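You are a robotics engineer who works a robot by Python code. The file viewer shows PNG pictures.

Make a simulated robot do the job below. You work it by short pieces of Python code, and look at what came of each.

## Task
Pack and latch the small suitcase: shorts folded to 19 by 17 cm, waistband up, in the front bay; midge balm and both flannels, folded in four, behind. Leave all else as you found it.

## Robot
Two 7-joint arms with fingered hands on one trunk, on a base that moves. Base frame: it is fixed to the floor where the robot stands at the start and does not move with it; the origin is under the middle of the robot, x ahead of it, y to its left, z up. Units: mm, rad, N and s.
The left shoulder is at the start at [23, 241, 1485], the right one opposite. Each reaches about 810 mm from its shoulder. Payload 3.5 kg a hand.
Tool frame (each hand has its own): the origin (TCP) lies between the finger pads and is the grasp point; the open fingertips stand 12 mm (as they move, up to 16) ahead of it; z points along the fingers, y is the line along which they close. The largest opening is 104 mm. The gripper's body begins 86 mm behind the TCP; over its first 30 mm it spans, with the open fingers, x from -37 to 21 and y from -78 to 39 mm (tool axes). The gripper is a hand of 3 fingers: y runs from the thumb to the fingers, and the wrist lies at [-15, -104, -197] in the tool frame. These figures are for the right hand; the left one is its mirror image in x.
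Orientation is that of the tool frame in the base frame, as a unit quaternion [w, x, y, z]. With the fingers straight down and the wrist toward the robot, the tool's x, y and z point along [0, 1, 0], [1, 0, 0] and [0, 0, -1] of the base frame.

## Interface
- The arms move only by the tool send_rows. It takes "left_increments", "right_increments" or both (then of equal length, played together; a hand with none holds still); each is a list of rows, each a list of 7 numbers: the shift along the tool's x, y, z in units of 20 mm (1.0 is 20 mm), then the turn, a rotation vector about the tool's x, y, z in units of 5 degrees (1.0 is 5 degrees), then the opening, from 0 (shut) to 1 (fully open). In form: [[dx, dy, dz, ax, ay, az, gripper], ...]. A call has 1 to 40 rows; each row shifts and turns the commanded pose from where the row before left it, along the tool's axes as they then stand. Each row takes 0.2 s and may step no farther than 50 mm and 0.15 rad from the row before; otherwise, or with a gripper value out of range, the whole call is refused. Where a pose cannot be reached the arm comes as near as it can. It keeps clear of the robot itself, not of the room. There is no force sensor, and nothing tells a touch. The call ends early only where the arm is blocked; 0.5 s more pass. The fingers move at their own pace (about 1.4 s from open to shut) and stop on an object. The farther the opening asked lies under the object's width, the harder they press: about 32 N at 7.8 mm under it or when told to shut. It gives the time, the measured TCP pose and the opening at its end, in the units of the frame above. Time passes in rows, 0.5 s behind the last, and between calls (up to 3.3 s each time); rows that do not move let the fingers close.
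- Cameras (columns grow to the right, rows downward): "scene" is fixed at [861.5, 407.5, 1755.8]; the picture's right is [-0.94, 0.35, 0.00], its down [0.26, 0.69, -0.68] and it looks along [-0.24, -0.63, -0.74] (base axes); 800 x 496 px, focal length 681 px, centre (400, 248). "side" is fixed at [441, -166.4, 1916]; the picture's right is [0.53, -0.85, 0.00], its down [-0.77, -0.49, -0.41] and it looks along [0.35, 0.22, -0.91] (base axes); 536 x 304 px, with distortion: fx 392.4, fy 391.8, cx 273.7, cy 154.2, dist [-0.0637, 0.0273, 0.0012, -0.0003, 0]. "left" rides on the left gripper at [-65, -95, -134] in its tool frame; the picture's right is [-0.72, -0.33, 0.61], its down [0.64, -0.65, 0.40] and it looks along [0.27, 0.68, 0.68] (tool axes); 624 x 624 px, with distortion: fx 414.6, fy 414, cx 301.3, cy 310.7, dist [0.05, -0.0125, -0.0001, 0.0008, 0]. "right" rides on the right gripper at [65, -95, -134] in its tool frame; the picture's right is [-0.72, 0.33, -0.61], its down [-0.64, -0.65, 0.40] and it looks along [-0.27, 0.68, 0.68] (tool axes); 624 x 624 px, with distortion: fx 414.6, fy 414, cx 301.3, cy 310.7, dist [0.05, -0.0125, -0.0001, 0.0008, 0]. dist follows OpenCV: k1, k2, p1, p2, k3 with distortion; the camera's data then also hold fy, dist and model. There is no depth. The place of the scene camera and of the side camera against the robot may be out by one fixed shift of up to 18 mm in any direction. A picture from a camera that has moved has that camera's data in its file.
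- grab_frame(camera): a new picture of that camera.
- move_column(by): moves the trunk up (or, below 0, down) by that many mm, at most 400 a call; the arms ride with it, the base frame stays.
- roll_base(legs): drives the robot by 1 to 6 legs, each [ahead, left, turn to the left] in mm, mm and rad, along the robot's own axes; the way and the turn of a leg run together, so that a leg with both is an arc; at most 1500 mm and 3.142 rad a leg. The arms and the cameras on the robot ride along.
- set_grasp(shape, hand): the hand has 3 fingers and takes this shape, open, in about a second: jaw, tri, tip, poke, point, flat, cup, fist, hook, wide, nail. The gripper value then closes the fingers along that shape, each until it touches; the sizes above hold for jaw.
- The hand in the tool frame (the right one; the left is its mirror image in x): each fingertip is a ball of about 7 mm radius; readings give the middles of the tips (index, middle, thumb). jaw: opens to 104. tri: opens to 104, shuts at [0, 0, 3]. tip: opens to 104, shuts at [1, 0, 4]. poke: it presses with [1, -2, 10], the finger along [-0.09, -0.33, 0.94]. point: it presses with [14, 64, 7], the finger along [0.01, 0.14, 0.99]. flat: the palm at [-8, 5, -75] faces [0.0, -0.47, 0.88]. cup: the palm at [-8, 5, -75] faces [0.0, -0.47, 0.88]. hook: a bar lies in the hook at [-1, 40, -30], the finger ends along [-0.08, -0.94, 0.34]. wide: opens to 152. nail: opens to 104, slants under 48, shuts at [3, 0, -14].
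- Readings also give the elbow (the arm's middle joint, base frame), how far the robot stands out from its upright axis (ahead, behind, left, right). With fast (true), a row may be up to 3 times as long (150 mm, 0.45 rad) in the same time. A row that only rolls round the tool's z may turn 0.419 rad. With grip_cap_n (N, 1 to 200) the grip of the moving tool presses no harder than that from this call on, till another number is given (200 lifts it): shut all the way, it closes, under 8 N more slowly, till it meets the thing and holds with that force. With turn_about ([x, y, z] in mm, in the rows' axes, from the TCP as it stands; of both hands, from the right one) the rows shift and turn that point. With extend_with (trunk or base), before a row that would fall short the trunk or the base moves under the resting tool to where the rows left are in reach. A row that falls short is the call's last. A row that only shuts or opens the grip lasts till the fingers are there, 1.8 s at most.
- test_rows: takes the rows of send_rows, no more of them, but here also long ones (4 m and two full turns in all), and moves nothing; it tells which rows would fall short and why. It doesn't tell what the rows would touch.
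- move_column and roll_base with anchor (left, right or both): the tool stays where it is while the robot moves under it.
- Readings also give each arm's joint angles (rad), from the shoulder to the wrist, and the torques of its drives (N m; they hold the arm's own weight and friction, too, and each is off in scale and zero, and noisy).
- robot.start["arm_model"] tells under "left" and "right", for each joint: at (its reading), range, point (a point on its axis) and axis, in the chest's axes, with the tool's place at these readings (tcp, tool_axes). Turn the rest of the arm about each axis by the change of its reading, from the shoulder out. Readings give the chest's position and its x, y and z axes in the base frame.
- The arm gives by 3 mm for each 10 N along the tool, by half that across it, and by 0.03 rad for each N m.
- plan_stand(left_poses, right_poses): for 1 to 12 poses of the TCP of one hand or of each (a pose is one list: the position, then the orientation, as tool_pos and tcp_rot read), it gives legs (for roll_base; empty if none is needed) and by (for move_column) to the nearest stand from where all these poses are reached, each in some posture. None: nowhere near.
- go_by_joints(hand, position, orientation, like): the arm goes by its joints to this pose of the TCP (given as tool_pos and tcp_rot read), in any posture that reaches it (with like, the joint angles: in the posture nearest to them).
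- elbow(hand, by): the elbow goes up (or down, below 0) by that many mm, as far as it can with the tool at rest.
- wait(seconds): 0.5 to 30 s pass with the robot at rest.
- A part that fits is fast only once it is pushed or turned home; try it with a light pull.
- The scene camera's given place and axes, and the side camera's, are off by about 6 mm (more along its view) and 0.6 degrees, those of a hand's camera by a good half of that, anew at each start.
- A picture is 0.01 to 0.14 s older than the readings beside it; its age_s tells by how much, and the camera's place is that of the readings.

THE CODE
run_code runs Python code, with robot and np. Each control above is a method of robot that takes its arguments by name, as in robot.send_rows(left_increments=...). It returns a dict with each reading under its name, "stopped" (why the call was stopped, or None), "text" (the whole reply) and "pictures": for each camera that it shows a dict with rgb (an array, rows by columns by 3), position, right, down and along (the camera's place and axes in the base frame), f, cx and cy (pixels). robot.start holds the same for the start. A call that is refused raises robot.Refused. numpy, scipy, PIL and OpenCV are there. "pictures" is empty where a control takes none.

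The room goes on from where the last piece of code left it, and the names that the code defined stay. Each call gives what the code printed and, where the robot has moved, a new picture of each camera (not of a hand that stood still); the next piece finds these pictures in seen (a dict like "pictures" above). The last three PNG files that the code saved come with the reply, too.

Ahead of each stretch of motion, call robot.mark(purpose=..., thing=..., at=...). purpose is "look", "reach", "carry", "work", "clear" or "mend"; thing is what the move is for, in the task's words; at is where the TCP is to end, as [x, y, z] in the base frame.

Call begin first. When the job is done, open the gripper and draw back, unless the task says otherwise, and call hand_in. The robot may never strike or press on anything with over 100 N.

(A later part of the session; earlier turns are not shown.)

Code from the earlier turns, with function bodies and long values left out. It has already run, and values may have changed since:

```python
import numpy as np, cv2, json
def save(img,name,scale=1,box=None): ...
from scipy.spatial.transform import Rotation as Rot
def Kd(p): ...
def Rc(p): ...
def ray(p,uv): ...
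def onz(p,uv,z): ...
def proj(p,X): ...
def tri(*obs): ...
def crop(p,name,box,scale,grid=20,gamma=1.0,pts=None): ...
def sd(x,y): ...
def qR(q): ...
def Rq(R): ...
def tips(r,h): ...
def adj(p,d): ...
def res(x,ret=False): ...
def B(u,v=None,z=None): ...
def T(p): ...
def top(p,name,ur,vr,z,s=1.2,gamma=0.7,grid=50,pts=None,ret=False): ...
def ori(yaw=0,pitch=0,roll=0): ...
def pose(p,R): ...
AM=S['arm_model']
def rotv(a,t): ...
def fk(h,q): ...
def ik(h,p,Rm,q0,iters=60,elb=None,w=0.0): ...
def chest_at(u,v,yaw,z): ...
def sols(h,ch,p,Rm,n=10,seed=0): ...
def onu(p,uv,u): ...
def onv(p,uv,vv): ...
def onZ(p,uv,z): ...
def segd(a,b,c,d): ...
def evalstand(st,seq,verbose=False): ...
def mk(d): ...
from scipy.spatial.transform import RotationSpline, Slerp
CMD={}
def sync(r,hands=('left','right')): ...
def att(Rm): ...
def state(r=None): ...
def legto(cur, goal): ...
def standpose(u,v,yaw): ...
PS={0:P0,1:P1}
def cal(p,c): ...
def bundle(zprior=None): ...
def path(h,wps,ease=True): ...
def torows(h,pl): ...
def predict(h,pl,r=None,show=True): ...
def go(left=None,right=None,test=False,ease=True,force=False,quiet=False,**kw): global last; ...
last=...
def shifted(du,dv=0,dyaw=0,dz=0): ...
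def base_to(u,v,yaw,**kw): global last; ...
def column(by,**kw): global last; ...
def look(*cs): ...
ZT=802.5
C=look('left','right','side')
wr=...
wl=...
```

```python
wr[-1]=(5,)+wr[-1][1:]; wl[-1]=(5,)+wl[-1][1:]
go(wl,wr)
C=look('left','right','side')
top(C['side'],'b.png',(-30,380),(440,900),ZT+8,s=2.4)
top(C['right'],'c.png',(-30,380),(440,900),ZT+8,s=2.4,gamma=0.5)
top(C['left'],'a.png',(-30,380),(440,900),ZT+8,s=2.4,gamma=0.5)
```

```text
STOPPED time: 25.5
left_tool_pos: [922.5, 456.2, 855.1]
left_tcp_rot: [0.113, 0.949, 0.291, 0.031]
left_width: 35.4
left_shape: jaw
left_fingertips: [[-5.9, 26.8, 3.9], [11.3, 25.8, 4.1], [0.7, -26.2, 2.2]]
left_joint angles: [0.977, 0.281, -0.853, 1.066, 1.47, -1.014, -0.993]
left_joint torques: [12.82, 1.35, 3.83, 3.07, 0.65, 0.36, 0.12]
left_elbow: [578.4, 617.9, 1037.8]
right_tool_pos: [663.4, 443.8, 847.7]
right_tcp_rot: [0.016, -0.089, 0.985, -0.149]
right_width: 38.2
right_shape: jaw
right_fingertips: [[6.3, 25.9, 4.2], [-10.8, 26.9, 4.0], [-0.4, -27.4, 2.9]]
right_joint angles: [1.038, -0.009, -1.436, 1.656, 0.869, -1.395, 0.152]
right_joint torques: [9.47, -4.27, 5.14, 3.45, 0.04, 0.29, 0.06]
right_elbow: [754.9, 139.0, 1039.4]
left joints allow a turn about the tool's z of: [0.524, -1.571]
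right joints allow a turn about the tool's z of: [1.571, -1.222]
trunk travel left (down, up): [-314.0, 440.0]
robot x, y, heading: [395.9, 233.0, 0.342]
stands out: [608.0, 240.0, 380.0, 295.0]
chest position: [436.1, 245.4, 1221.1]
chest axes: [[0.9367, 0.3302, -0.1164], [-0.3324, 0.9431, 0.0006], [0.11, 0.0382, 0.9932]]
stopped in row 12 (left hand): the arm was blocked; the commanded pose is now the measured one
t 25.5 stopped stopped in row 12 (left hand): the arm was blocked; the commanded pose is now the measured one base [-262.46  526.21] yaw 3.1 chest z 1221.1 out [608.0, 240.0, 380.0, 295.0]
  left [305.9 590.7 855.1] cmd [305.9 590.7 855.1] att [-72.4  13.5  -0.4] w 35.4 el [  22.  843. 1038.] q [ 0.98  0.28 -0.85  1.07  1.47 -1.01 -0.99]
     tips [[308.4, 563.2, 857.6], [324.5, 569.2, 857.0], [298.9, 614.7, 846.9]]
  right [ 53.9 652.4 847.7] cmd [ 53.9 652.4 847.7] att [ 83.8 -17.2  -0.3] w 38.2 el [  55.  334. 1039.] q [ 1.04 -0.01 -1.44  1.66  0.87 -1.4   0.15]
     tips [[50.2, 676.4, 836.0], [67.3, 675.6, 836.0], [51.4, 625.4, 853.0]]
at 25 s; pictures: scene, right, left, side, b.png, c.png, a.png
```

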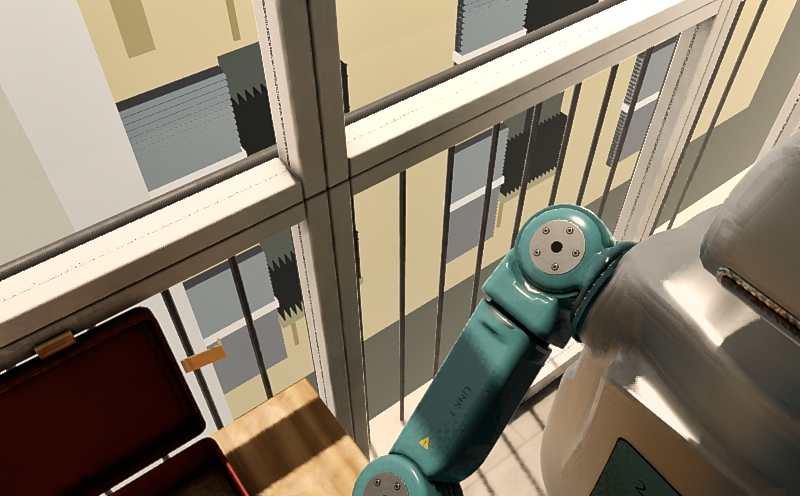

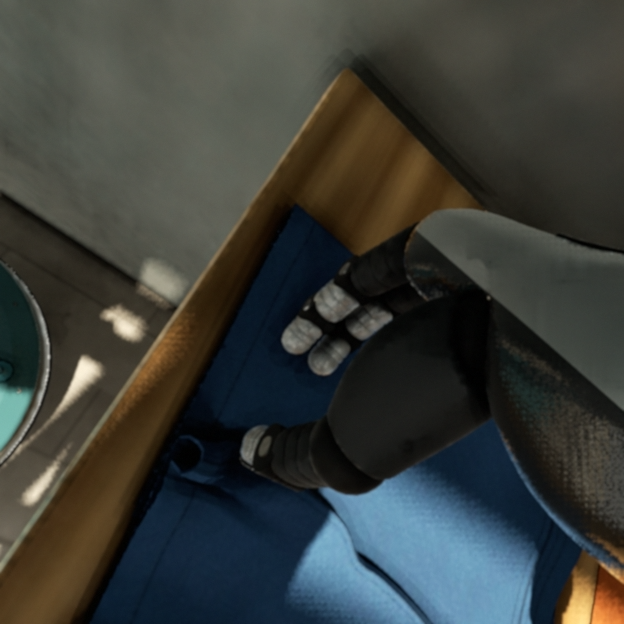

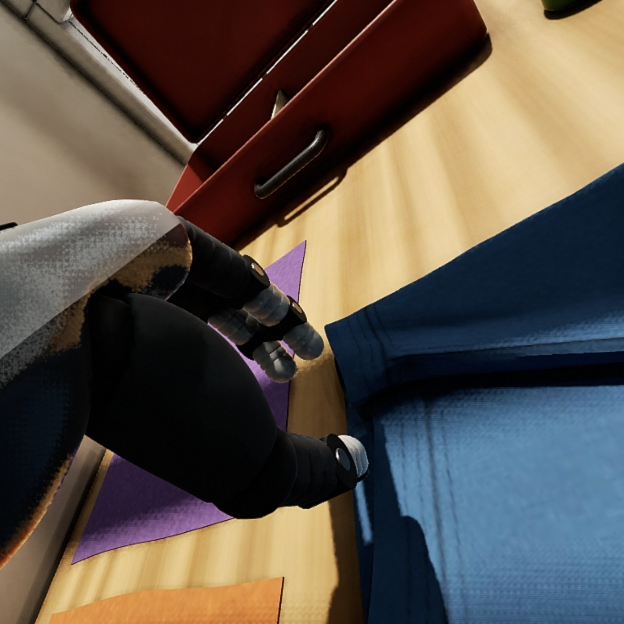

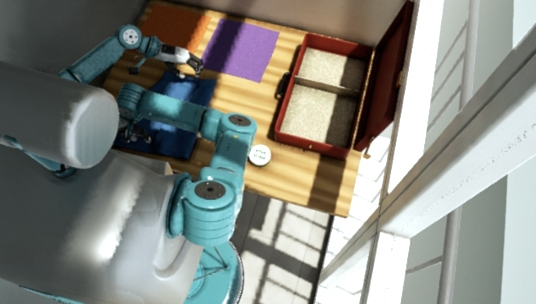

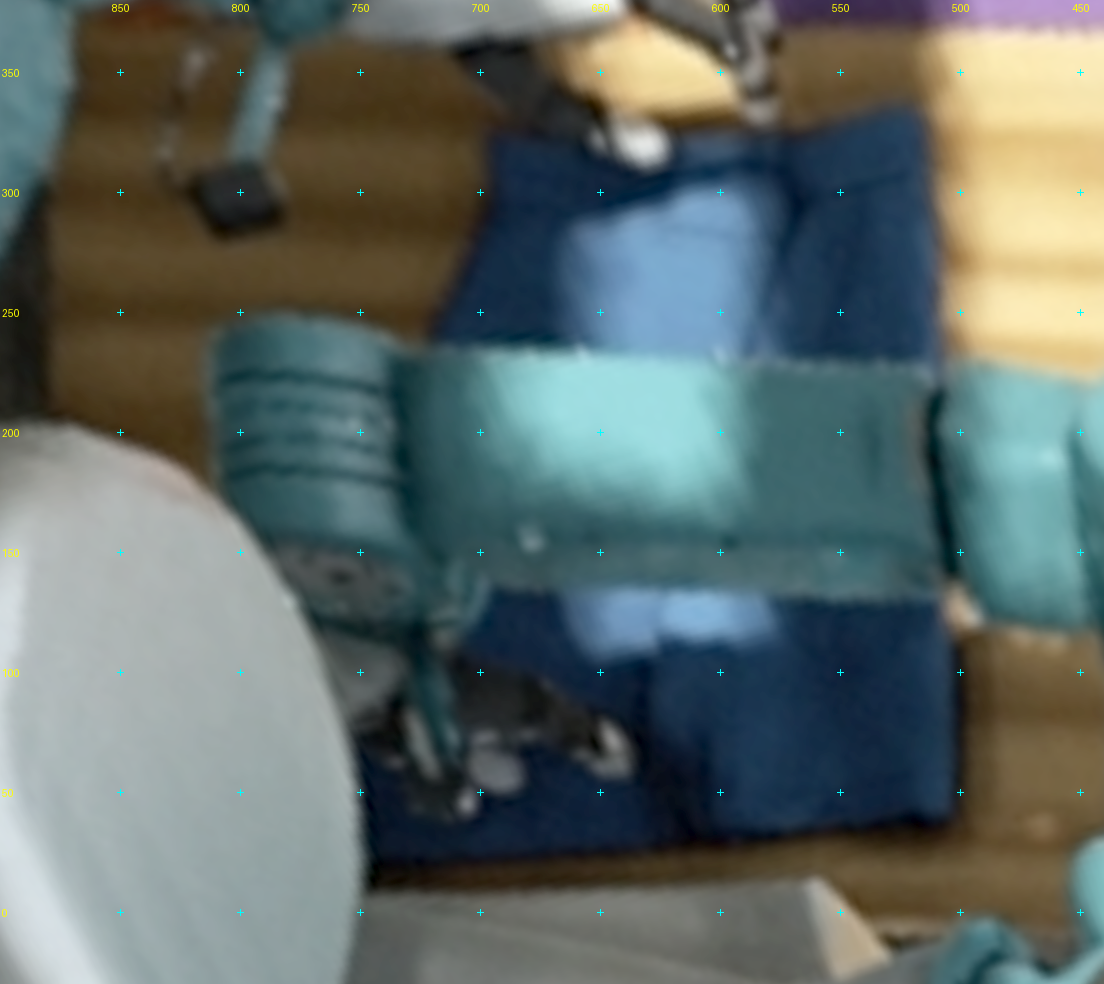

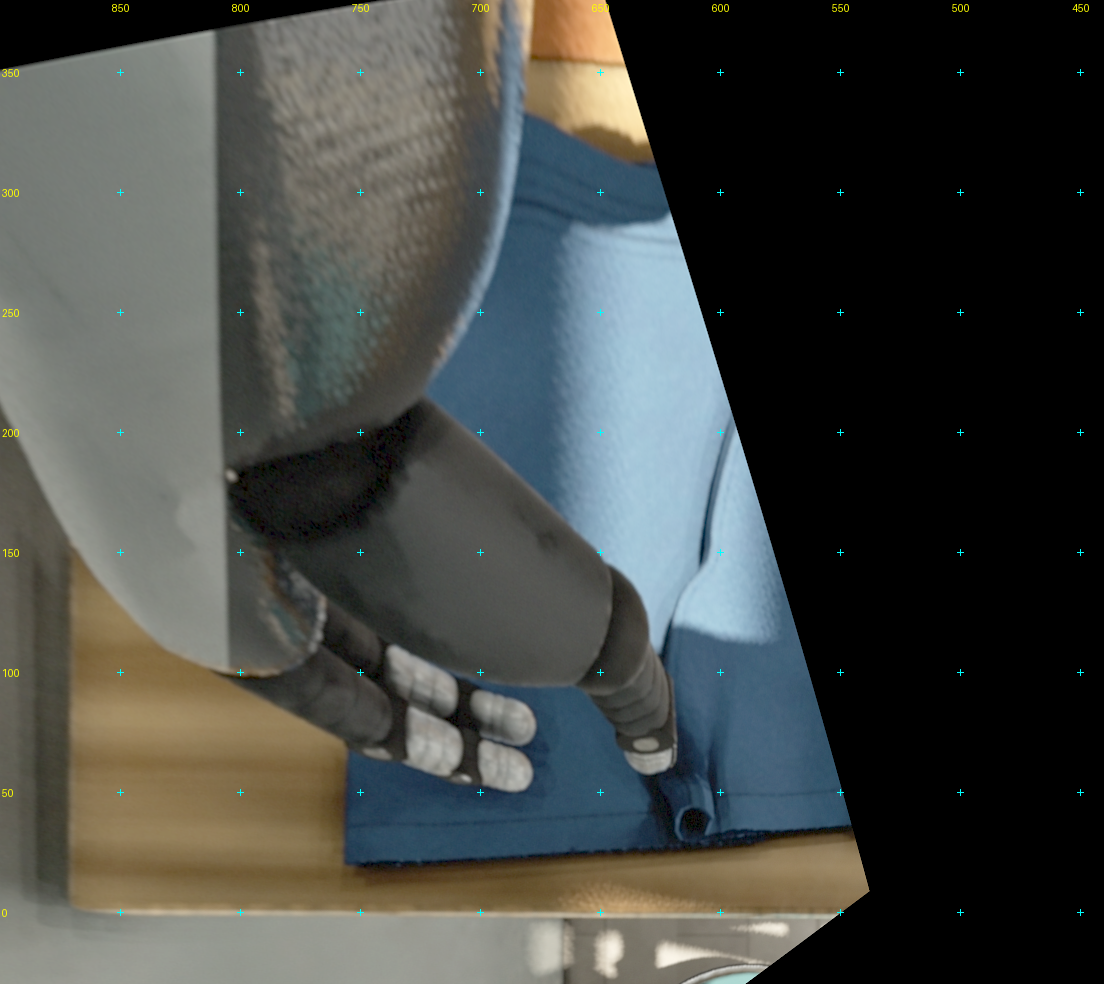

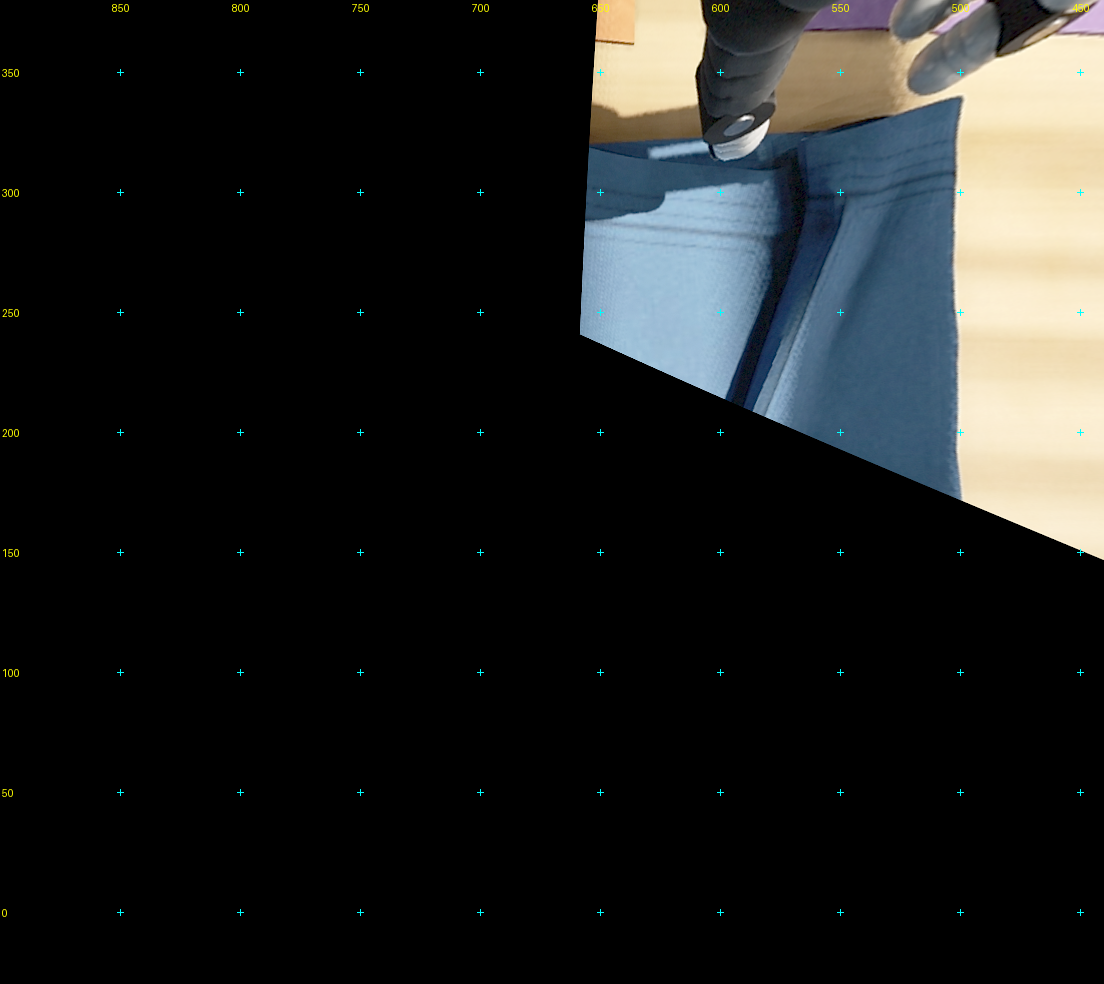

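```python
DATA={'left':[([0.864,0.176,-0.438,1.681,0.251,-1.794,0.461],[0.93,0.07,-0.76,1.14,0.98,-1.27,-0.57]),
 ([1.03,-0.01,-0.7,1.09,0.89,-1.27,-0.56],[1.,-0.04,-0.78,0.82,1.01,-1.08,-0.83]),
 ([1.03,-0.01,-0.82,0.89,1.03,-1.11,-0.74],[1.11,-0.07,-1.01,0.81,1.13,-0.99,-0.63]),
 ([1.11,-0.07,-1.01,0.81,1.13,-0.99,-0.63],[0.93,0.13,-0.7,0.75,1.73,-1.07,-1.51]),
 ([0.93,0.13,-0.7,0.75,1.73,-1.07,-1.51],[0.977,0.281,-0.853,1.066,1.47,-1.014,-0.993])],
 'right':[([-0.014,0.449,-0.157,2.169,0.244,-1.422,0.374],[0.22,0.48,-0.61,2.4,0.78,-1.56,-0.17]),
 ([0.45,0.7,-0.7,2.37,0.96,-1.37,-0.14],[0.32,0.7,-0.8,2.2,0.84,-1.15,-0.35]),
 ([0.35,0.72,-0.77,2.26,0.88,-1.2,-0.31],[0.3,0.86,-0.7,2.29,0.99,-1.13,-0.38]),
 ([0.3,0.86,-0.7,2.29,0.99,-1.13,-0.38],[0.91,0.03,-1.33,1.7,0.8,-1.64,-0.01]),
 ([0.91,0.03,-1.33,1.7,0.8,-1.64,-0.01],[1.038,-0.009,-1.436,1.656,0.869,-1.395,0.152])]}
def swivel(h,q):
    ps=fk(h,q)[2]; s,e,w=ps[1],ps[3],ps[5]; n=(w-s)/np.linalg.norm(w-s)
    d=np.array([0,0,-1.]); d-=n*(d@n); d/=np.linalg.norm(d); o=np.cross(n,d)*(1 if h=='left' else -1)
    r=(e-s)-n*((e-s)@n); return np.degrees(np.arctan2(r@o,r@d)),np.linalg.norm(r)
for h in DATA:
    for a,b in DATA[h]:
        pa,Ra,_,_=fk(h,a);pb,Rb,psb,_=fk(h,b);sl=Slerp([0,1],Rot.from_matrix([Ra,Rb]));q=np.array(a)
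        for t in np.linspace(0,1,12): q,_,_=ik(h,pa+(pb-pa)*t,sl(t).as_matrix(),q)
        print(h,'swivel from',np.round(swivel(h,a)),'pred',np.round(swivel(h,q)),'real',np.round(swivel(h,b)),'elbow err',(psb[3]-fk(h,q)[2][3]).round())
C=look('left','right','side')
crop(C['right'],'a.png',(60,160,624,624),2.5,grid=20,gamma=0.5)
```

```text
left swivel from [ 25. 196.] pred [ 28. 132.] real [ 37. 132.] elbow err [ 7. 15. 10.]
left swivel from [ 34. 126.] pred [33. 89.] real [37. 89.] elbow err [3. 5. 4.]
left swivel from [40. 99.] pred [39. 88.] real [50. 88.] elbow err [ 7. 10. 11.]
left swivel from [50. 88.] pred [36. 79.] real [38. 79.] elbow err [1. 3. 2.]
left swivel from [38. 79.] pred [ 49. 122.] real [ 49. 122.] elbow err [-0. -0. -0.]
right swivel from [ 30. 242.] pred [ 33. 259.] real [ 34. 259.] elbow err [ 1. -2.  1.]
right swivel from [ 50. 257.] pred [ 52. 245.] real [ 52. 245.] elbow err [ 1. -0.  1.]
right swivel from [ 52. 249.] pred [ 60. 251.] real [ 60. 251.] elbow err [-0.  0. -0.]
right swivel from [ 60. 251.] pred [ 41. 198.] real [ 54. 198.] elbow err [ 28. -14.  31.]
right swivel from [ 54. 198.] pred [ 50. 194.] real [ 62. 194.] elbow err [23. -9. 33.]
at 25 s; pictures: a.png
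```

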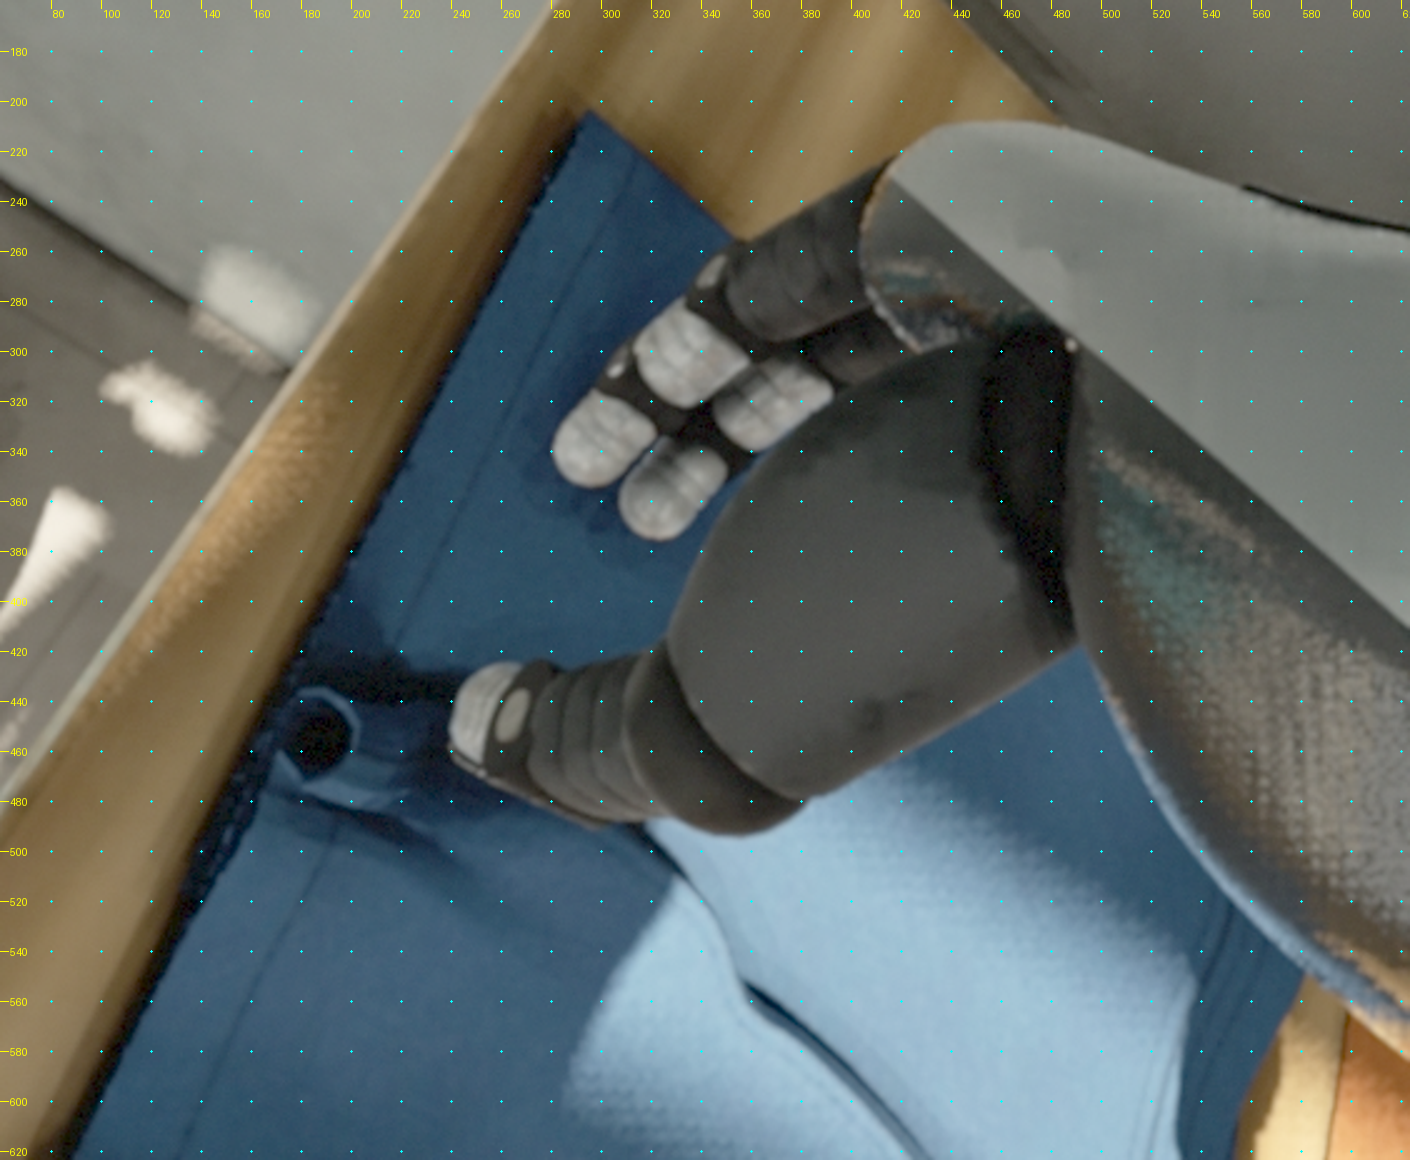

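```python
def nullvec(h,q):
    pt,Rt,ps,ax=fk(h,q);J=np.vstack([np.cross(ax,pt-ps).T/200,ax.T]);return np.linalg.svd(J)[2][-1]
def ik2(h,p,Rm,q):
    q,e,ea=ik(h,p,Rm,q)
    if q[1]<0.03 and e<2:
        n=nullvec(h,q)
        if abs(n[1])>0.08:
            s=np.clip((0.03-q[1])/n[1],-.06,.06); q2,e2,ea2=ik(h,p,Rm,q+s*n)
            if e2<2: q,e,ea=q2,e2,ea2
    return q,e,ea
def set_swivel(h,q,tgt):
    p,Rm,_,_=fk(h,q);q=np.array(q)
    for _ in range(80):
        s=swivel(h,q)[0]
        if abs(s-tgt)<1: break
        n=nullvec(h,q); g=(swivel(h,q+1e-3*n)[0]-s)/1e-3
        q,_,_=ik(h,p,Rm,q+n*np.clip((tgt-s)/g,-.06,.06))
    return q
def caps(h,q,cp,cR):
    pt,Rt,ps,_=fk(h,q);W=lambda x:T(np.array(x)@cR.T+cp);m=1 if h=='right' else -1
    tl_=lambda x,y,z:W(pt+Rt@np.array([m*x,y,z]))
    s,e,w=W(ps[1]),W(ps[3]),W(ps[5])
    return [(s,e,52),(e,e,61),(e,w,45),(w,w,55),(w,tl_(-8,-5,-95),36),(tl_(65,-95,-134),tl_(72,-110,-150),26),(tl_(0,25,-80),tl_(-2,25,0),20),(tl_(0,-35,-80),tl_(0,-25,0),18)]
def gap(A,Bc): return min(segd(a,b,c,d)-r-s for a,b,r in A for c,d,s in Bc)
def sim(pls,r=None,q0=None,show=True):
    r=r or last; cp=np.array(r['chest position']);cR=np.array(r['chest axes']).T
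    q={h:np.array((q0 or {}).get(h,r[h+'_joint angles']),float) for h in ('left','right')}
    n=max(len(p) for p in pls.values()); out=dict(wall=999,win=999,back=999,gap=999,mg=9,low=999)
    for i in range(n):
        for h,pl in pls.items():
            p,Rm,g=pl[min(i,len(pl)-1)]; q[h],e,ea=ik2(h,cR.T@(p-cp),cR.T@Rm,q[h])
            out['mg']=min(out['mg'],np.min(np.r_[q[h]-AM[h]['range'][:,0],AM[h]['range'][:,1]-q[h]]) if e<2 and ea<1 else -e/100-ea/10)
        cs={h:caps(h,q[h],cp,cR) for h in q}
        for h in pls:
            for k,(a,b,rr) in enumerate(cs[h]):
                for x in (a,b):
                    out['wall']=min(out['wall'],900-x[1]-rr); out['win']=min(out['win'],x[1]-rr+24); out['back']=min(out['back'],630-x[0]-rr)
                    if k<6 and x[0]>-rr: out['low']=min(out['low'],x[2]-rr)
        out['gap']=min(out['gap'],gap(cs['left'],cs['right']))
    out={k:round(float(v),2 if k=='mg' else 0) for k,v in out.items()}
    if show:
        print(' sim',out)
        for h in pls: print('   ',h,'end el',cs[h][1][0].round(),'wr',cs[h][3][0].round(),q[h],'swivel',np.round(swivel(h,q[h])[0]))
    out['q']=q; return out
def go(left=None,right=None,test=False,ease=True,force=False,quiet=False,lim=20,**kw):
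    global last
    pls={h:(path(h,w,ease) if not isinstance(w,dict) else w['pl']) for h,w in (('left',left),('right',right)) if w is not None}
    n=max(len(p) for p in pls.values())
    for h in pls: pls[h]=pls[h]+[pls[h][-1]]*(n-len(pls[h]))
    args={h+'_increments':torows(h,pl) for h,pl in pls.items()}
    t=robot.test_rows(**args); ok=t['text'].startswith('every row is in reach')
    s=sim(pls,show=False); safe=min(s['wall'],s['win'])>=lim and s['gap']>=5
    if test or not ok or not safe:
        print(t['text'].split('\nleft fingertips')[0].split('\nright fingertips')[0]); sim(pls)
    if test: return False
    if not ((ok and safe) or force): print('NOT SENT'); return False
    last=robot.send_rows(**args,**kw)
    for h in pls: CMD[h]=list(pls[h][-1])
    if last['stopped']: print('STOPPED',last['stopped']); sync(last,list(pls))
    if not quiet: state()
    return not last['stopped']
wl=[(5,[303,689,850],(-62,0),0.43),(3,[303,689,812],None,None),(3,[303,680,840],None,None),(3,[303,655,850],(-68,-10),None),(3,[303,628,832],(-75,-25),None)]
wr=[(5,[45,754,850],(80,0),0.43),(3,[45,754,812],None,None),(3,[45,735,855],None,None),(3,[45,683,878],(82,8),None),(3,[45,622,835],(85,25),None)]
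for du,dv,dy,dz in [(0,0,0,0),(0,0,0,50),(-10,-20,10,30),(0,-40,15,0),(0,-40,15,40),(0,-60,25,20)]:
  for sw in (-10,10):
    r=shifted(du,dv,dy,dz); cp=np.array(r['chest position']);cR=np.array(r['chest axes']).T
    q0={}
    for h in ('left','right'): q0[h]=ik(h,cR.T@(CMD[h][0]-cp),cR.T@CMD[h][1],last[h+'_joint angles'])[0]
    q0['left']=set_swivel('left',q0['left'],sw)
    print(du,dv,dy,dz,sw,q0['left']); sim({'left':path('left',wl),'right':path('right',wr)},r,q0)
```

```text
0 0 0 0 -10 [ 0.79 -0.16  0.07  1.07  0.67 -1.48 -1.26]
 sim {'wall': 51.0, 'win': 133.0, 'back': 260.0, 'gap': -9.0, 'mg': 0.24, 'low': 871.0}
    left end el [  52.  737. 1075.] wr [ 315.  643. 1055.] [ 1.11 -0.09 -0.6   0.68  0.61 -1.47 -0.93] swivel 29.0
    right end el [  -5.  170. 1008.] wr [ 44. 443. 970.] [ 0.81  0.52 -1.48  1.94  0.78 -0.43 -0.05] swivel 68.0
0 0 0 0 10 [ 0.8   0.   -0.23  1.07  0.94 -1.34 -1.13]
 sim {'wall': 21.0, 'win': 133.0, 'back': 260.0, 'gap': 11.0, 'mg': 0.24, 'low': 871.0}
    left end el [  54.  742. 1077.] wr [ 315.  643. 1055.] [ 1.12 -0.07 -0.68  0.68  0.69 -1.45 -0.9 ] swivel 34.0
    right end el [  -5.  170. 1008.] wr [ 44. 443. 970.] [ 0.81  0.52 -1.48  1.94  0.78 -0.43 -0.05] swivel 68.0
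0 0 0 50 -10 [ 0.79 -0.15  0.08  0.88  0.69 -1.35 -1.39]
 sim {'wall': 52.0, 'win': 143.0, 'back': 261.0, 'gap': 14.0, 'mg': 0.2, 'low': 871.0}
    left end el [  59.  708. 1149.] wr [ 314.  643. 1055.] [ 1.18 -0.2  -0.56  0.27  0.6  -1.22 -1.07] swivel 27.0
    right end el [  -9.  180. 1050.] wr [ 44. 443. 970.] [ 0.79  0.49 -1.56  1.78  0.83 -0.28 -0.15] swivel 71.0
0 0 0 50 10 [ 0.81 -0.01 -0.24  0.88  0.98 -1.23 -1.28]
 sim {'wall': 22.0, 'win': 143.0, 'back': 261.0, 'gap': 33.0, 'mg': 0.21, 'low': 871.0}
    left end el [  59.  709. 1150.] wr [ 314.  643. 1055.] [ 1.19 -0.19 -0.65  0.27  0.69 -1.21 -1.06] swivel 32.0
    right end el [  -9.  180. 1050.] wr [ 44. 443. 970.] [ 0.79  0.49 -1.56  1.78  0.83 -0.28 -0.15] swivel 71.0
-10 -20 10 30 -10 [ 1.14 -0.25  0.07  0.28  0.72 -1.17 -1.58]
 sim {'wall': 52.0, 'win': 134.0, 'back': 279.0, 'gap': 37.0, 'mg': -0.64, 'low': 871.0}
    left end el [  20.  697. 1163.] wr [ 276.  650. 1062.] [ 1.28 -0.37 -0.34  0.12  0.35 -1.18 -1.15] swivel -167.0
    right end el [  21.  171. 1031.] wr [ 45. 443. 970.] [ 0.7   0.61 -1.44  1.92  0.5  -0.35  0.19] swivel 68.0
-10 -20 10 30 10 [ 1.15 -0.2  -0.27  0.28  1.05 -1.13 -1.54]
 sim {'wall': 52.0, 'win': 134.0, 'back': 279.0, 'gap': 37.0, 'mg': -0.67, 'low': 871.0}
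    left end el [  16.  689. 1158.] wr [ 274.  644. 1058.] [ 1.28 -0.36 -0.81  0.12  0.79 -1.17 -1.13] swivel -140.0
    right end el [  21.  171. 1031.] wr [ 45. 443. 970.] [ 0.7   0.61 -1.44  1.92  0.5  -0.35  0.19] swivel 68.0
0 -40 15 0 -10 [ 1.36 -0.23 -1.99  0.14  2.83 -1.06 -1.63]
 sim {'wall': 41.0, 'win': 129.0, 'back': 281.0, 'gap': 2.0, 'mg': -0.73, 'low': 871.0}
    left end el [   8.  686. 1128.] wr [ 279.  671. 1058.] [ 1.41 -0.37 -2.14  0.08  2.26 -1.18 -1.19] swivel -61.0
    right end el [  57.  166. 1006.] wr [ 45. 443. 970.] [ 0.69  0.65 -1.41  2.07  0.28 -0.48  0.44] swivel 67.0
0 -40 15 0 10 [ 1.36 -0.23 -1.99  0.14  2.83 -1.06 -1.63]
 sim {'wall': 41.0, 'win': 129.0, 'back': 281.0, 'gap': 2.0, 'mg': -0.73, 'low': 871.0}
    left end el [   8.  686. 1128.] wr [ 279.  671. 1058.] [ 1.41 -0.37 -2.14  0.08  2.26 -1.18 -1.19] swivel -61.0
    right end el [  57.  166. 1006.] wr [ 45. 443. 970.] [ 0.69  0.65 -1.41  2.07  0.28 -0.48  0.44] swivel 67.0
0 -40 15 40 -10 [ 1.04 -0.3   0.02  0.42  0.7  -1.24 -1.56]
 sim {'wall': 57.0, 'win': 133.0, 'back': 289.0, 'gap': 20.0, 'mg': -0.79, 'low': 871.0}
    left end el [   3.  727. 1144.] wr [ 260.  662. 1052.] [ 1.27 -0.21 -1.49  0.41  1.42 -1.14 -1.  ] swivel 79.0
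    right end el [  42.  170. 1032.] wr [ 45. 443. 970.] [ 0.62  0.62 -1.4   1.94  0.26 -0.37  0.39] swivel 65.0
0 -40 15 40 10 [ 1.05 -0.23 -0.32  0.42  1.03 -1.18 -1.51]
 sim {'wall': 54.0, 'win': 133.0, 'back': 289.0, 'gap': 27.0, 'mg': -0.76, 'low': 871.0}
    left end el [   4.  727. 1147.] wr [ 260.  663. 1053.] [ 1.29 -0.21 -1.57  0.41  1.51 -1.12 -1.  ] swivel 83.0
    right end el [  42.  170. 1032.] wr [ 45. 443. 970.] [ 0.62  0.62 -1.4   1.94  0.26 -0.37  0.39] swivel 65.0
0 -60 25 20 -10 [ 1.05 -0.37 -0.21  0.42  0.82 -1.25 -1.52]
 sim {'wall': 74.0, 'win': 132.0, 'back': 329.0, 'gap': 6.0, 'mg': -2.37, 'low': 868.0}
    left end el [ -39.  745. 1132.] wr [ 226.  720. 1044.] [ 1.3  -0.23 -1.55  0.42  1.45 -1.18 -1.03] swivel 82.0
    right end el [  78.  169. 1016.] wr [ 45. 443. 970.] [ 0.51  0.73 -1.28  2.08  0.04 -0.48  0.61] swivel 64.0
0 -60 25 20 10 [ 1.06 -0.34 -0.37  0.42  0.98 -1.22 -1.5 ]
 sim {'wall': 74.0, 'win': 132.0, 'back': 329.0, 'gap': 6.0, 'mg': -2.38, 'low': 868.0}
    left end el [ -39.  745. 1132.] wr [ 226.  721. 1044.] [ 1.3  -0.23 -1.54  0.42  1.44 -1.18 -1.03] swivel 82.0
    right end el [  78.  169. 1016.] wr [ 45. 443. 970.] [ 0.51  0.73 -1.28  2.08  0.04 -0.48  0.61] swivel 64.0
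at 25 s; pictures: none, as the robot has not moved
```

```python
robot.mark(purpose='mend',thing='shorts',at=CMD['left'][0].tolist())
last=robot.elbow(hand='left',by=-45); sync(last); state(); print(swivel('left',last['left_joint angles']))
robot.mark(purpose='reach',thing='shorts',at=B([45,754,812]).tolist())
column(30)
wl=[(6,[303,689,850],(-58,0),0.43),(3,[303,689,812],None,None),(3,[303,680,840],None,None),(3,[303,655,850],(-64,-8),None),(3,[303,628,832],(-70,-20),None)]
wr=[(6,[45,754,850],(80,0),0.43),(3,[45,754,812],None,None),(3,[45,735,855],None,None),(3,[45,683,878],(82,8),None),(3,[45,622,835],(85,25),None)]
go(wl,wr,test=True)
```

```text
t 26.5 stopped None base [-262.46  526.21] yaw 3.1 chest z 1219.9 out [606.0, 240.0, 322.0, 294.0]
  left [305.2 590.6 853.8] cmd [305.2 590.6 853.8] att [-72.2  13.5  -0.6] w 37.4 el [   7.  797. 1010.] q [ 0.84  0.09 -0.4   1.06  1.1  -1.25 -1.08]
     tips [[308.2, 563.1, 856.0], [324.3, 568.1, 856.0], [297.3, 615.7, 844.6]]
  right [ 53.9 652.8 848. ] cmd [ 53.9 652.8 848. ] att [ 83.8 -17.4  -0.3] w 39.7 el [  50.  331. 1040.] q [ 1.04 -0.01 -1.44  1.66  0.87 -1.4   0.15]
     tips [[50.4, 678.0, 836.8], [67.3, 676.0, 836.2], [51.4, 625.9, 853.4]]
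(np.float64(21.179916335760673), np.float64(121.52194607403139))
t 27.6 stopped None base [-262.46  526.21] yaw 3.1 chest z 1250.6 out [606.0, 240.0, 316.0, 297.0]
  left [306.  590.9 883.8] cmd [306.  590.9 883.8] att [-72.2  13.4  -0.5] w 37.4 el [   3.  792. 1045.] q [ 0.84  0.07 -0.39  1.    1.09 -1.25 -1.11]
     tips [[309.0, 563.4, 885.9], [325.1, 568.4, 886.0], [298.1, 616.0, 874.6]]
  right [ 53.7 652.2 877.3] cmd [ 53.7 652.2 877.3] att [ 83.7 -17.1  -0.5] w 39.7 el [  20.  338. 1042.] q [ 0.89 -0.04 -1.3   1.63  0.76 -1.49  0.03]
     tips [[50.3, 677.4, 866.2], [67.2, 675.4, 865.6], [51.2, 625.3, 882.6]]
chest [-228.59  526.82 1250.6 ] [0.9388, 0.3311, -0.0948]
every row is in reach
 sim {'wall': 6.0, 'win': 140.0, 'back': 268.0, 'gap': 33.0, 'mg': 0.24, 'low': 871.0}
    left end el [  45.  746. 1105.] wr [ 307.  662. 1053.] [ 1.1  -0.05 -0.73  0.57  0.8  -1.28 -0.9 ] swivel 36.0
    right end el [ -16.  177. 1032.] wr [ 44. 443. 970.] [ 0.77  0.5  -1.5   1.83  0.88 -0.35 -0.19] swivel 68.0
at 28 s; pictures: scene, right, left, side
```

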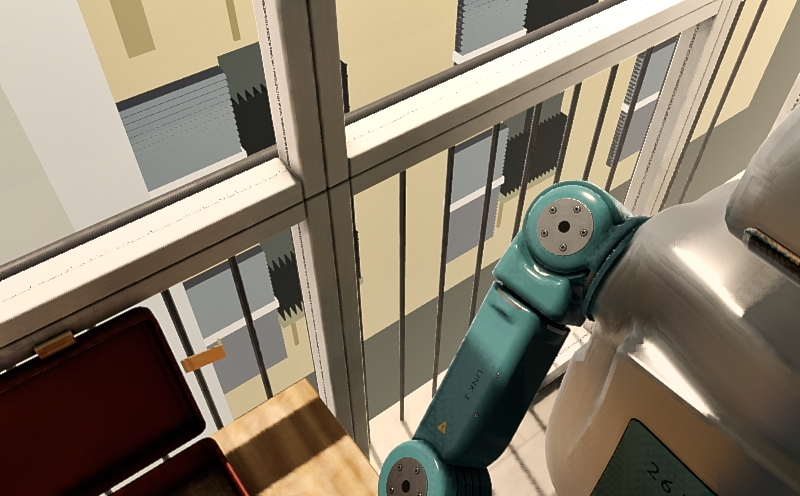

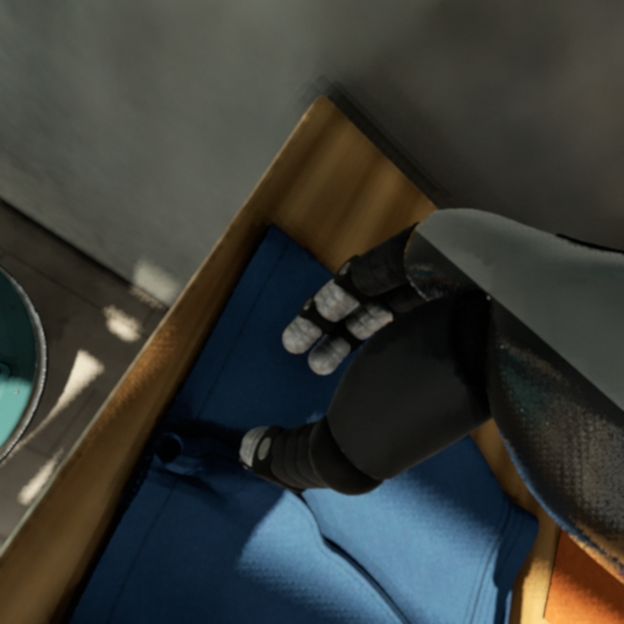

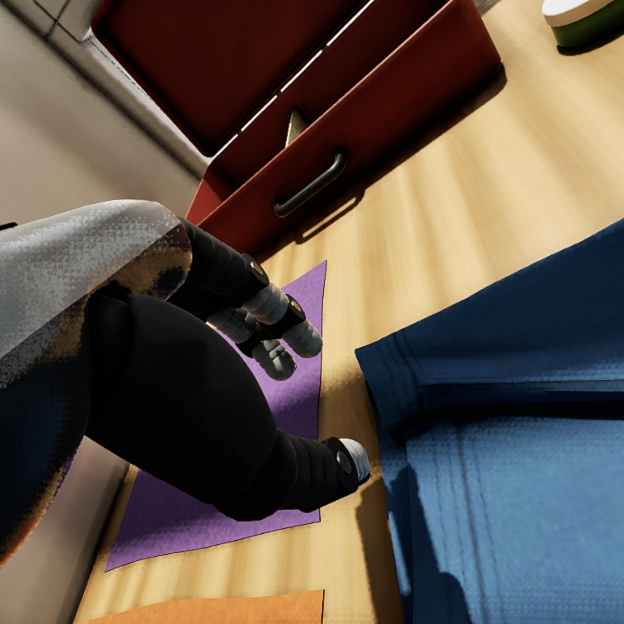

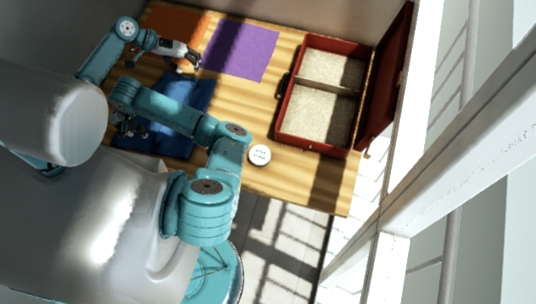

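```python
def simshift(pls,du,dv,dy,dz=0,sw=None):
    r=shifted(du,dv,dy,dz); cp=np.array(r['chest position']);cR=np.array(r['chest axes']).T; q0={}
    for h in ('left','right'):
        q0[h]=ik2(h,cR.T@(CMD[h][0]-cp),cR.T@CMD[h][1],last[h+'_joint angles'])[0]
        if sw and h in sw: q0[h]=set_swivel(h,q0[h],sw[h])
    print(du,dv,dy,dz); return sim(pls,r,q0)
for du,dv,dy in [(0,-30,0),(0,-45,0),(-10,-30,-3),(10,-50,3),(0,-60,0)]:
    simshift({'left':path('left',wl),'right':path('right',wr)},du,dv,dy)
simshift({'left':path('left',wl[:2]),'right':path('right',wr[:2])},0,-45,0)
C=look('left','right','side')
top(C['right'],'c.png',(-30,380),(440,900),ZT+5,s=2.4,gamma=0.5)
top(C['left'],'a.png',(-30,380),(440,900),ZT+8,s=2.4,gamma=0.5)
```

```text
0 -30 0 0
 sim {'wall': 22.0, 'win': 137.0, 'back': 268.0, 'gap': 25.0, 'mg': 0.12, 'low': 871.0}
    left end el [  40.  737. 1095.] wr [ 307.  662. 1053.] [ 1.06  0.01 -0.67  0.65  0.78 -1.32 -0.93] swivel 35.0
    right end el [ -11.  174. 1024.] wr [ 44. 443. 970.] [ 0.76  0.41 -1.5   1.77  0.82 -0.37 -0.13] swivel 65.0
0 -45 0 0
 sim {'wall': 30.0, 'win': 136.0, 'back': 268.0, 'gap': 21.0, 'mg': 0.07, 'low': 871.0}
    left end el [  38.  730. 1091.] wr [ 307.  662. 1053.] [ 1.04  0.03 -0.63  0.68  0.76 -1.35 -0.96] swivel 33.0
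    right end el [  -9.  173. 1021.] wr [ 44. 443. 970.] [ 0.77  0.36 -1.5   1.73  0.8  -0.38 -0.11] swivel 63.0
-10 -30 -3 0
 sim {'wall': 21.0, 'win': 142.0, 'back': 268.0, 'gap': 26.0, 'mg': 0.06, 'low': 871.0}
    left end el [  40.  737. 1090.] wr [ 307.  662. 1053.] [ 1.04  0.06 -0.61  0.69  0.75 -1.35 -0.93] swivel 32.0
    right end el [ -21.  179. 1032.] wr [ 44. 443. 970.] [ 0.83  0.35 -1.55  1.69  0.97 -0.35 -0.24] swivel 68.0
10 -50 3 0
 sim {'wall': 34.0, 'win': 133.0, 'back': 268.0, 'gap': 19.0, 'mg': 0.11, 'low': 871.0}
    left end el [  38.  728. 1096.] wr [ 307.  662. 1053.] [ 1.07 -0.   -0.7   0.65  0.8  -1.33 -0.96] swivel 36.0
    right end el [   7.  170. 1016.] wr [ 45. 443. 970.] [ 0.72  0.4  -1.48  1.79  0.63 -0.4   0.04] swivel 62.0
0 -60 0 0
 sim {'wall': 39.0, 'win': 136.0, 'back': 268.0, 'gap': 17.0, 'mg': -0.09, 'low': 871.0}
    left end el [  36.  724. 1089.] wr [ 307.  662. 1053.] [ 1.03  0.07 -0.62  0.7   0.77 -1.36 -0.97] swivel 33.0
    right end el [   6.  173. 1031.] wr [ 45. 443. 970.] [ 0.84  0.31 -1.58  1.7   0.7  -0.35  0.06] swivel 67.0
0 -45 0 0
 sim {'wall': 30.0, 'win': 215.0, 'back': 287.0, 'gap': 21.0, 'mg': 0.07, 'low': 871.0}
    left end el [ -18.  799. 1037.] wr [ 260.  785. 1009.] [ 0.78  0.25 -0.37  0.96  0.96 -1.19 -1.03] swivel 27.0
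    right end el [ -15.  377. 1046.] wr [  42.  648. 1009.] [ 0.83 -0.33 -1.45  1.07  0.67 -0.87  0.04] swivel 51.0
at 28 s; pictures: c.png, a.png
```

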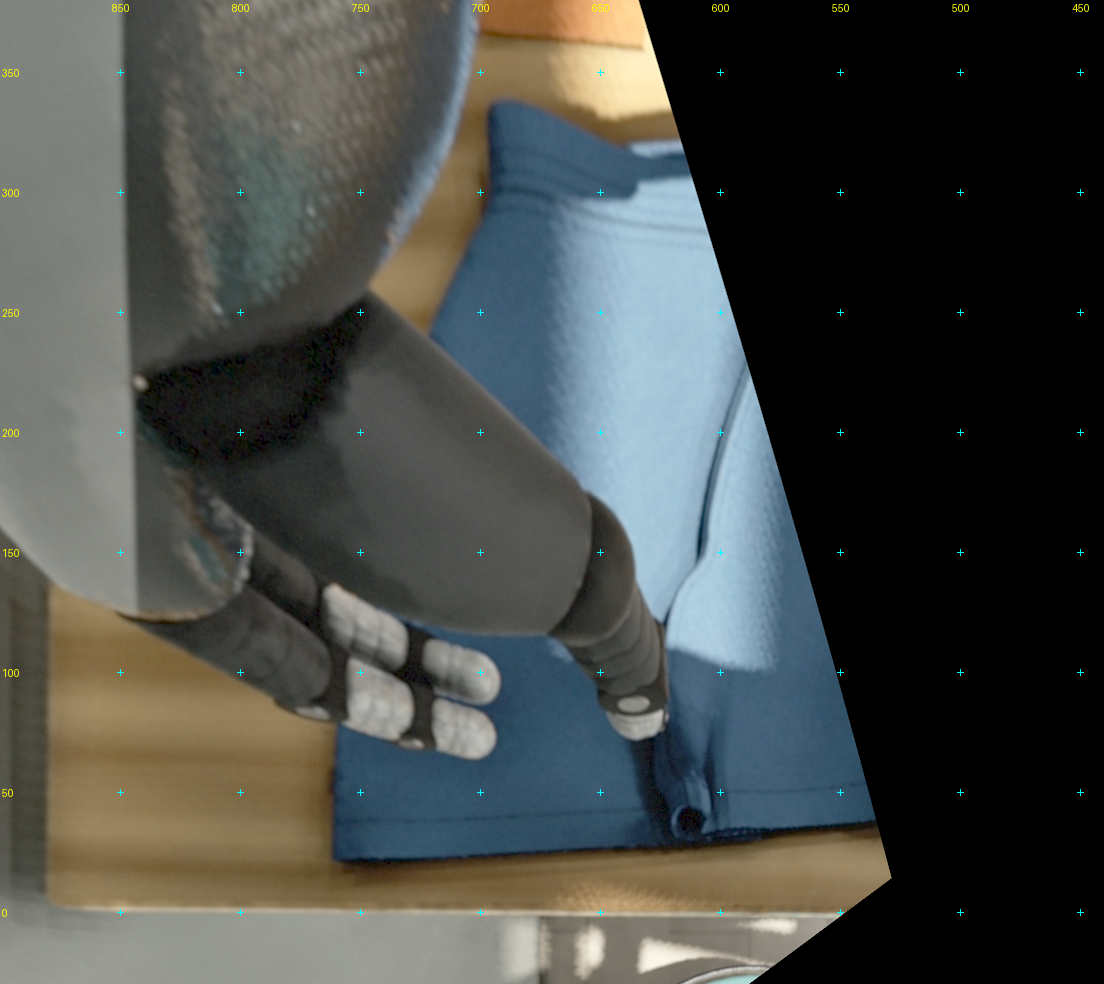

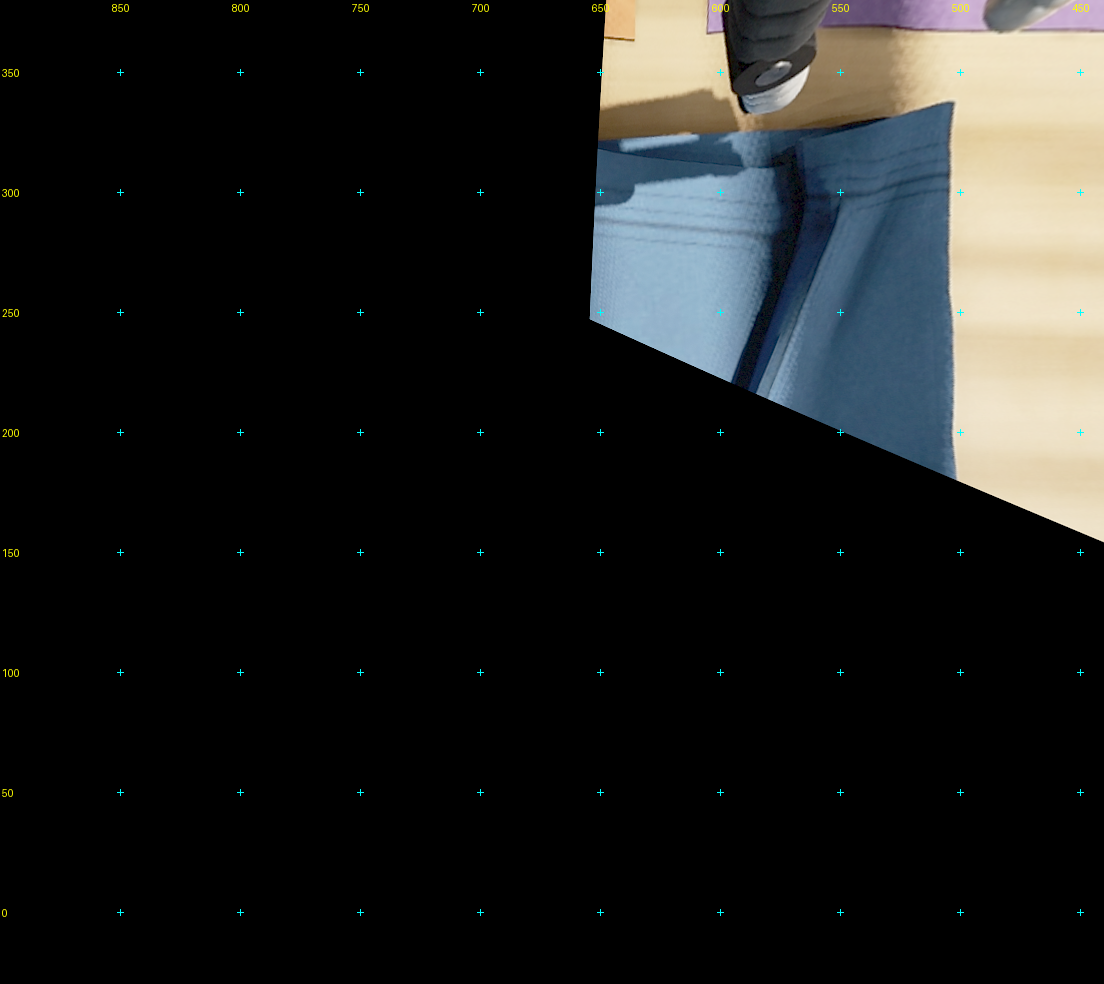

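```python
PS[4]={c:robot.grab_frame(camera=c)['pictures'][c] for c in ('left','right')}
crop(PS[4]['left'],'a.png',(80,240,380,624),3.5,grid=10,gamma=0.7)
base_to(-254,484,5,anchor='both')
go(wl,wr,test=True)
```

```text
t 29.0 stopped None base [-252.35  486.4 ] yaw 4.9 chest z 1250.4 out [604.0, 240.0, 329.0, 301.0]
  left [307.7 589.3 884.5] cmd [307.7 589.3 884.5] att [-72.   13.3  -0.4] w 37.4 el [  -1.  772. 1046.] q [ 0.83  0.12 -0.37  1.02  1.13 -1.3  -1.16]
     tips [[310.9, 561.7, 886.6], [326.9, 566.8, 886.7], [299.7, 614.3, 875.4]]
  right [ 52.7 653.5 877.9] cmd [ 52.7 653.5 877.9] att [ 83.7 -17.2  -0.5] w 39.7 el [  29.  333. 1049.] q [ 0.9  -0.14 -1.31  1.51  0.73 -1.47  0.07]
     tips [[49.2, 678.7, 866.7], [66.1, 676.7, 866.2], [50.1, 626.5, 883.3]]
every row is in reach
 sim {'wall': 28.0, 'win': 134.0, 'back': 268.0, 'gap': 20.0, 'mg': 0.11, 'low': 871.0}
    left end el [  39.  735. 1091.] wr [ 307.  662. 1053.] [ 1.04  0.02 -0.68  0.7   0.79 -1.34 -0.93] swivel 35.0
    right end el [   3.  171. 1018.] wr [ 44. 443. 970.] [ 0.74  0.4  -1.49  1.79  0.67 -0.39  0.  ] swivel 63.0
at 29 s; pictures: scene, side, a.png
```

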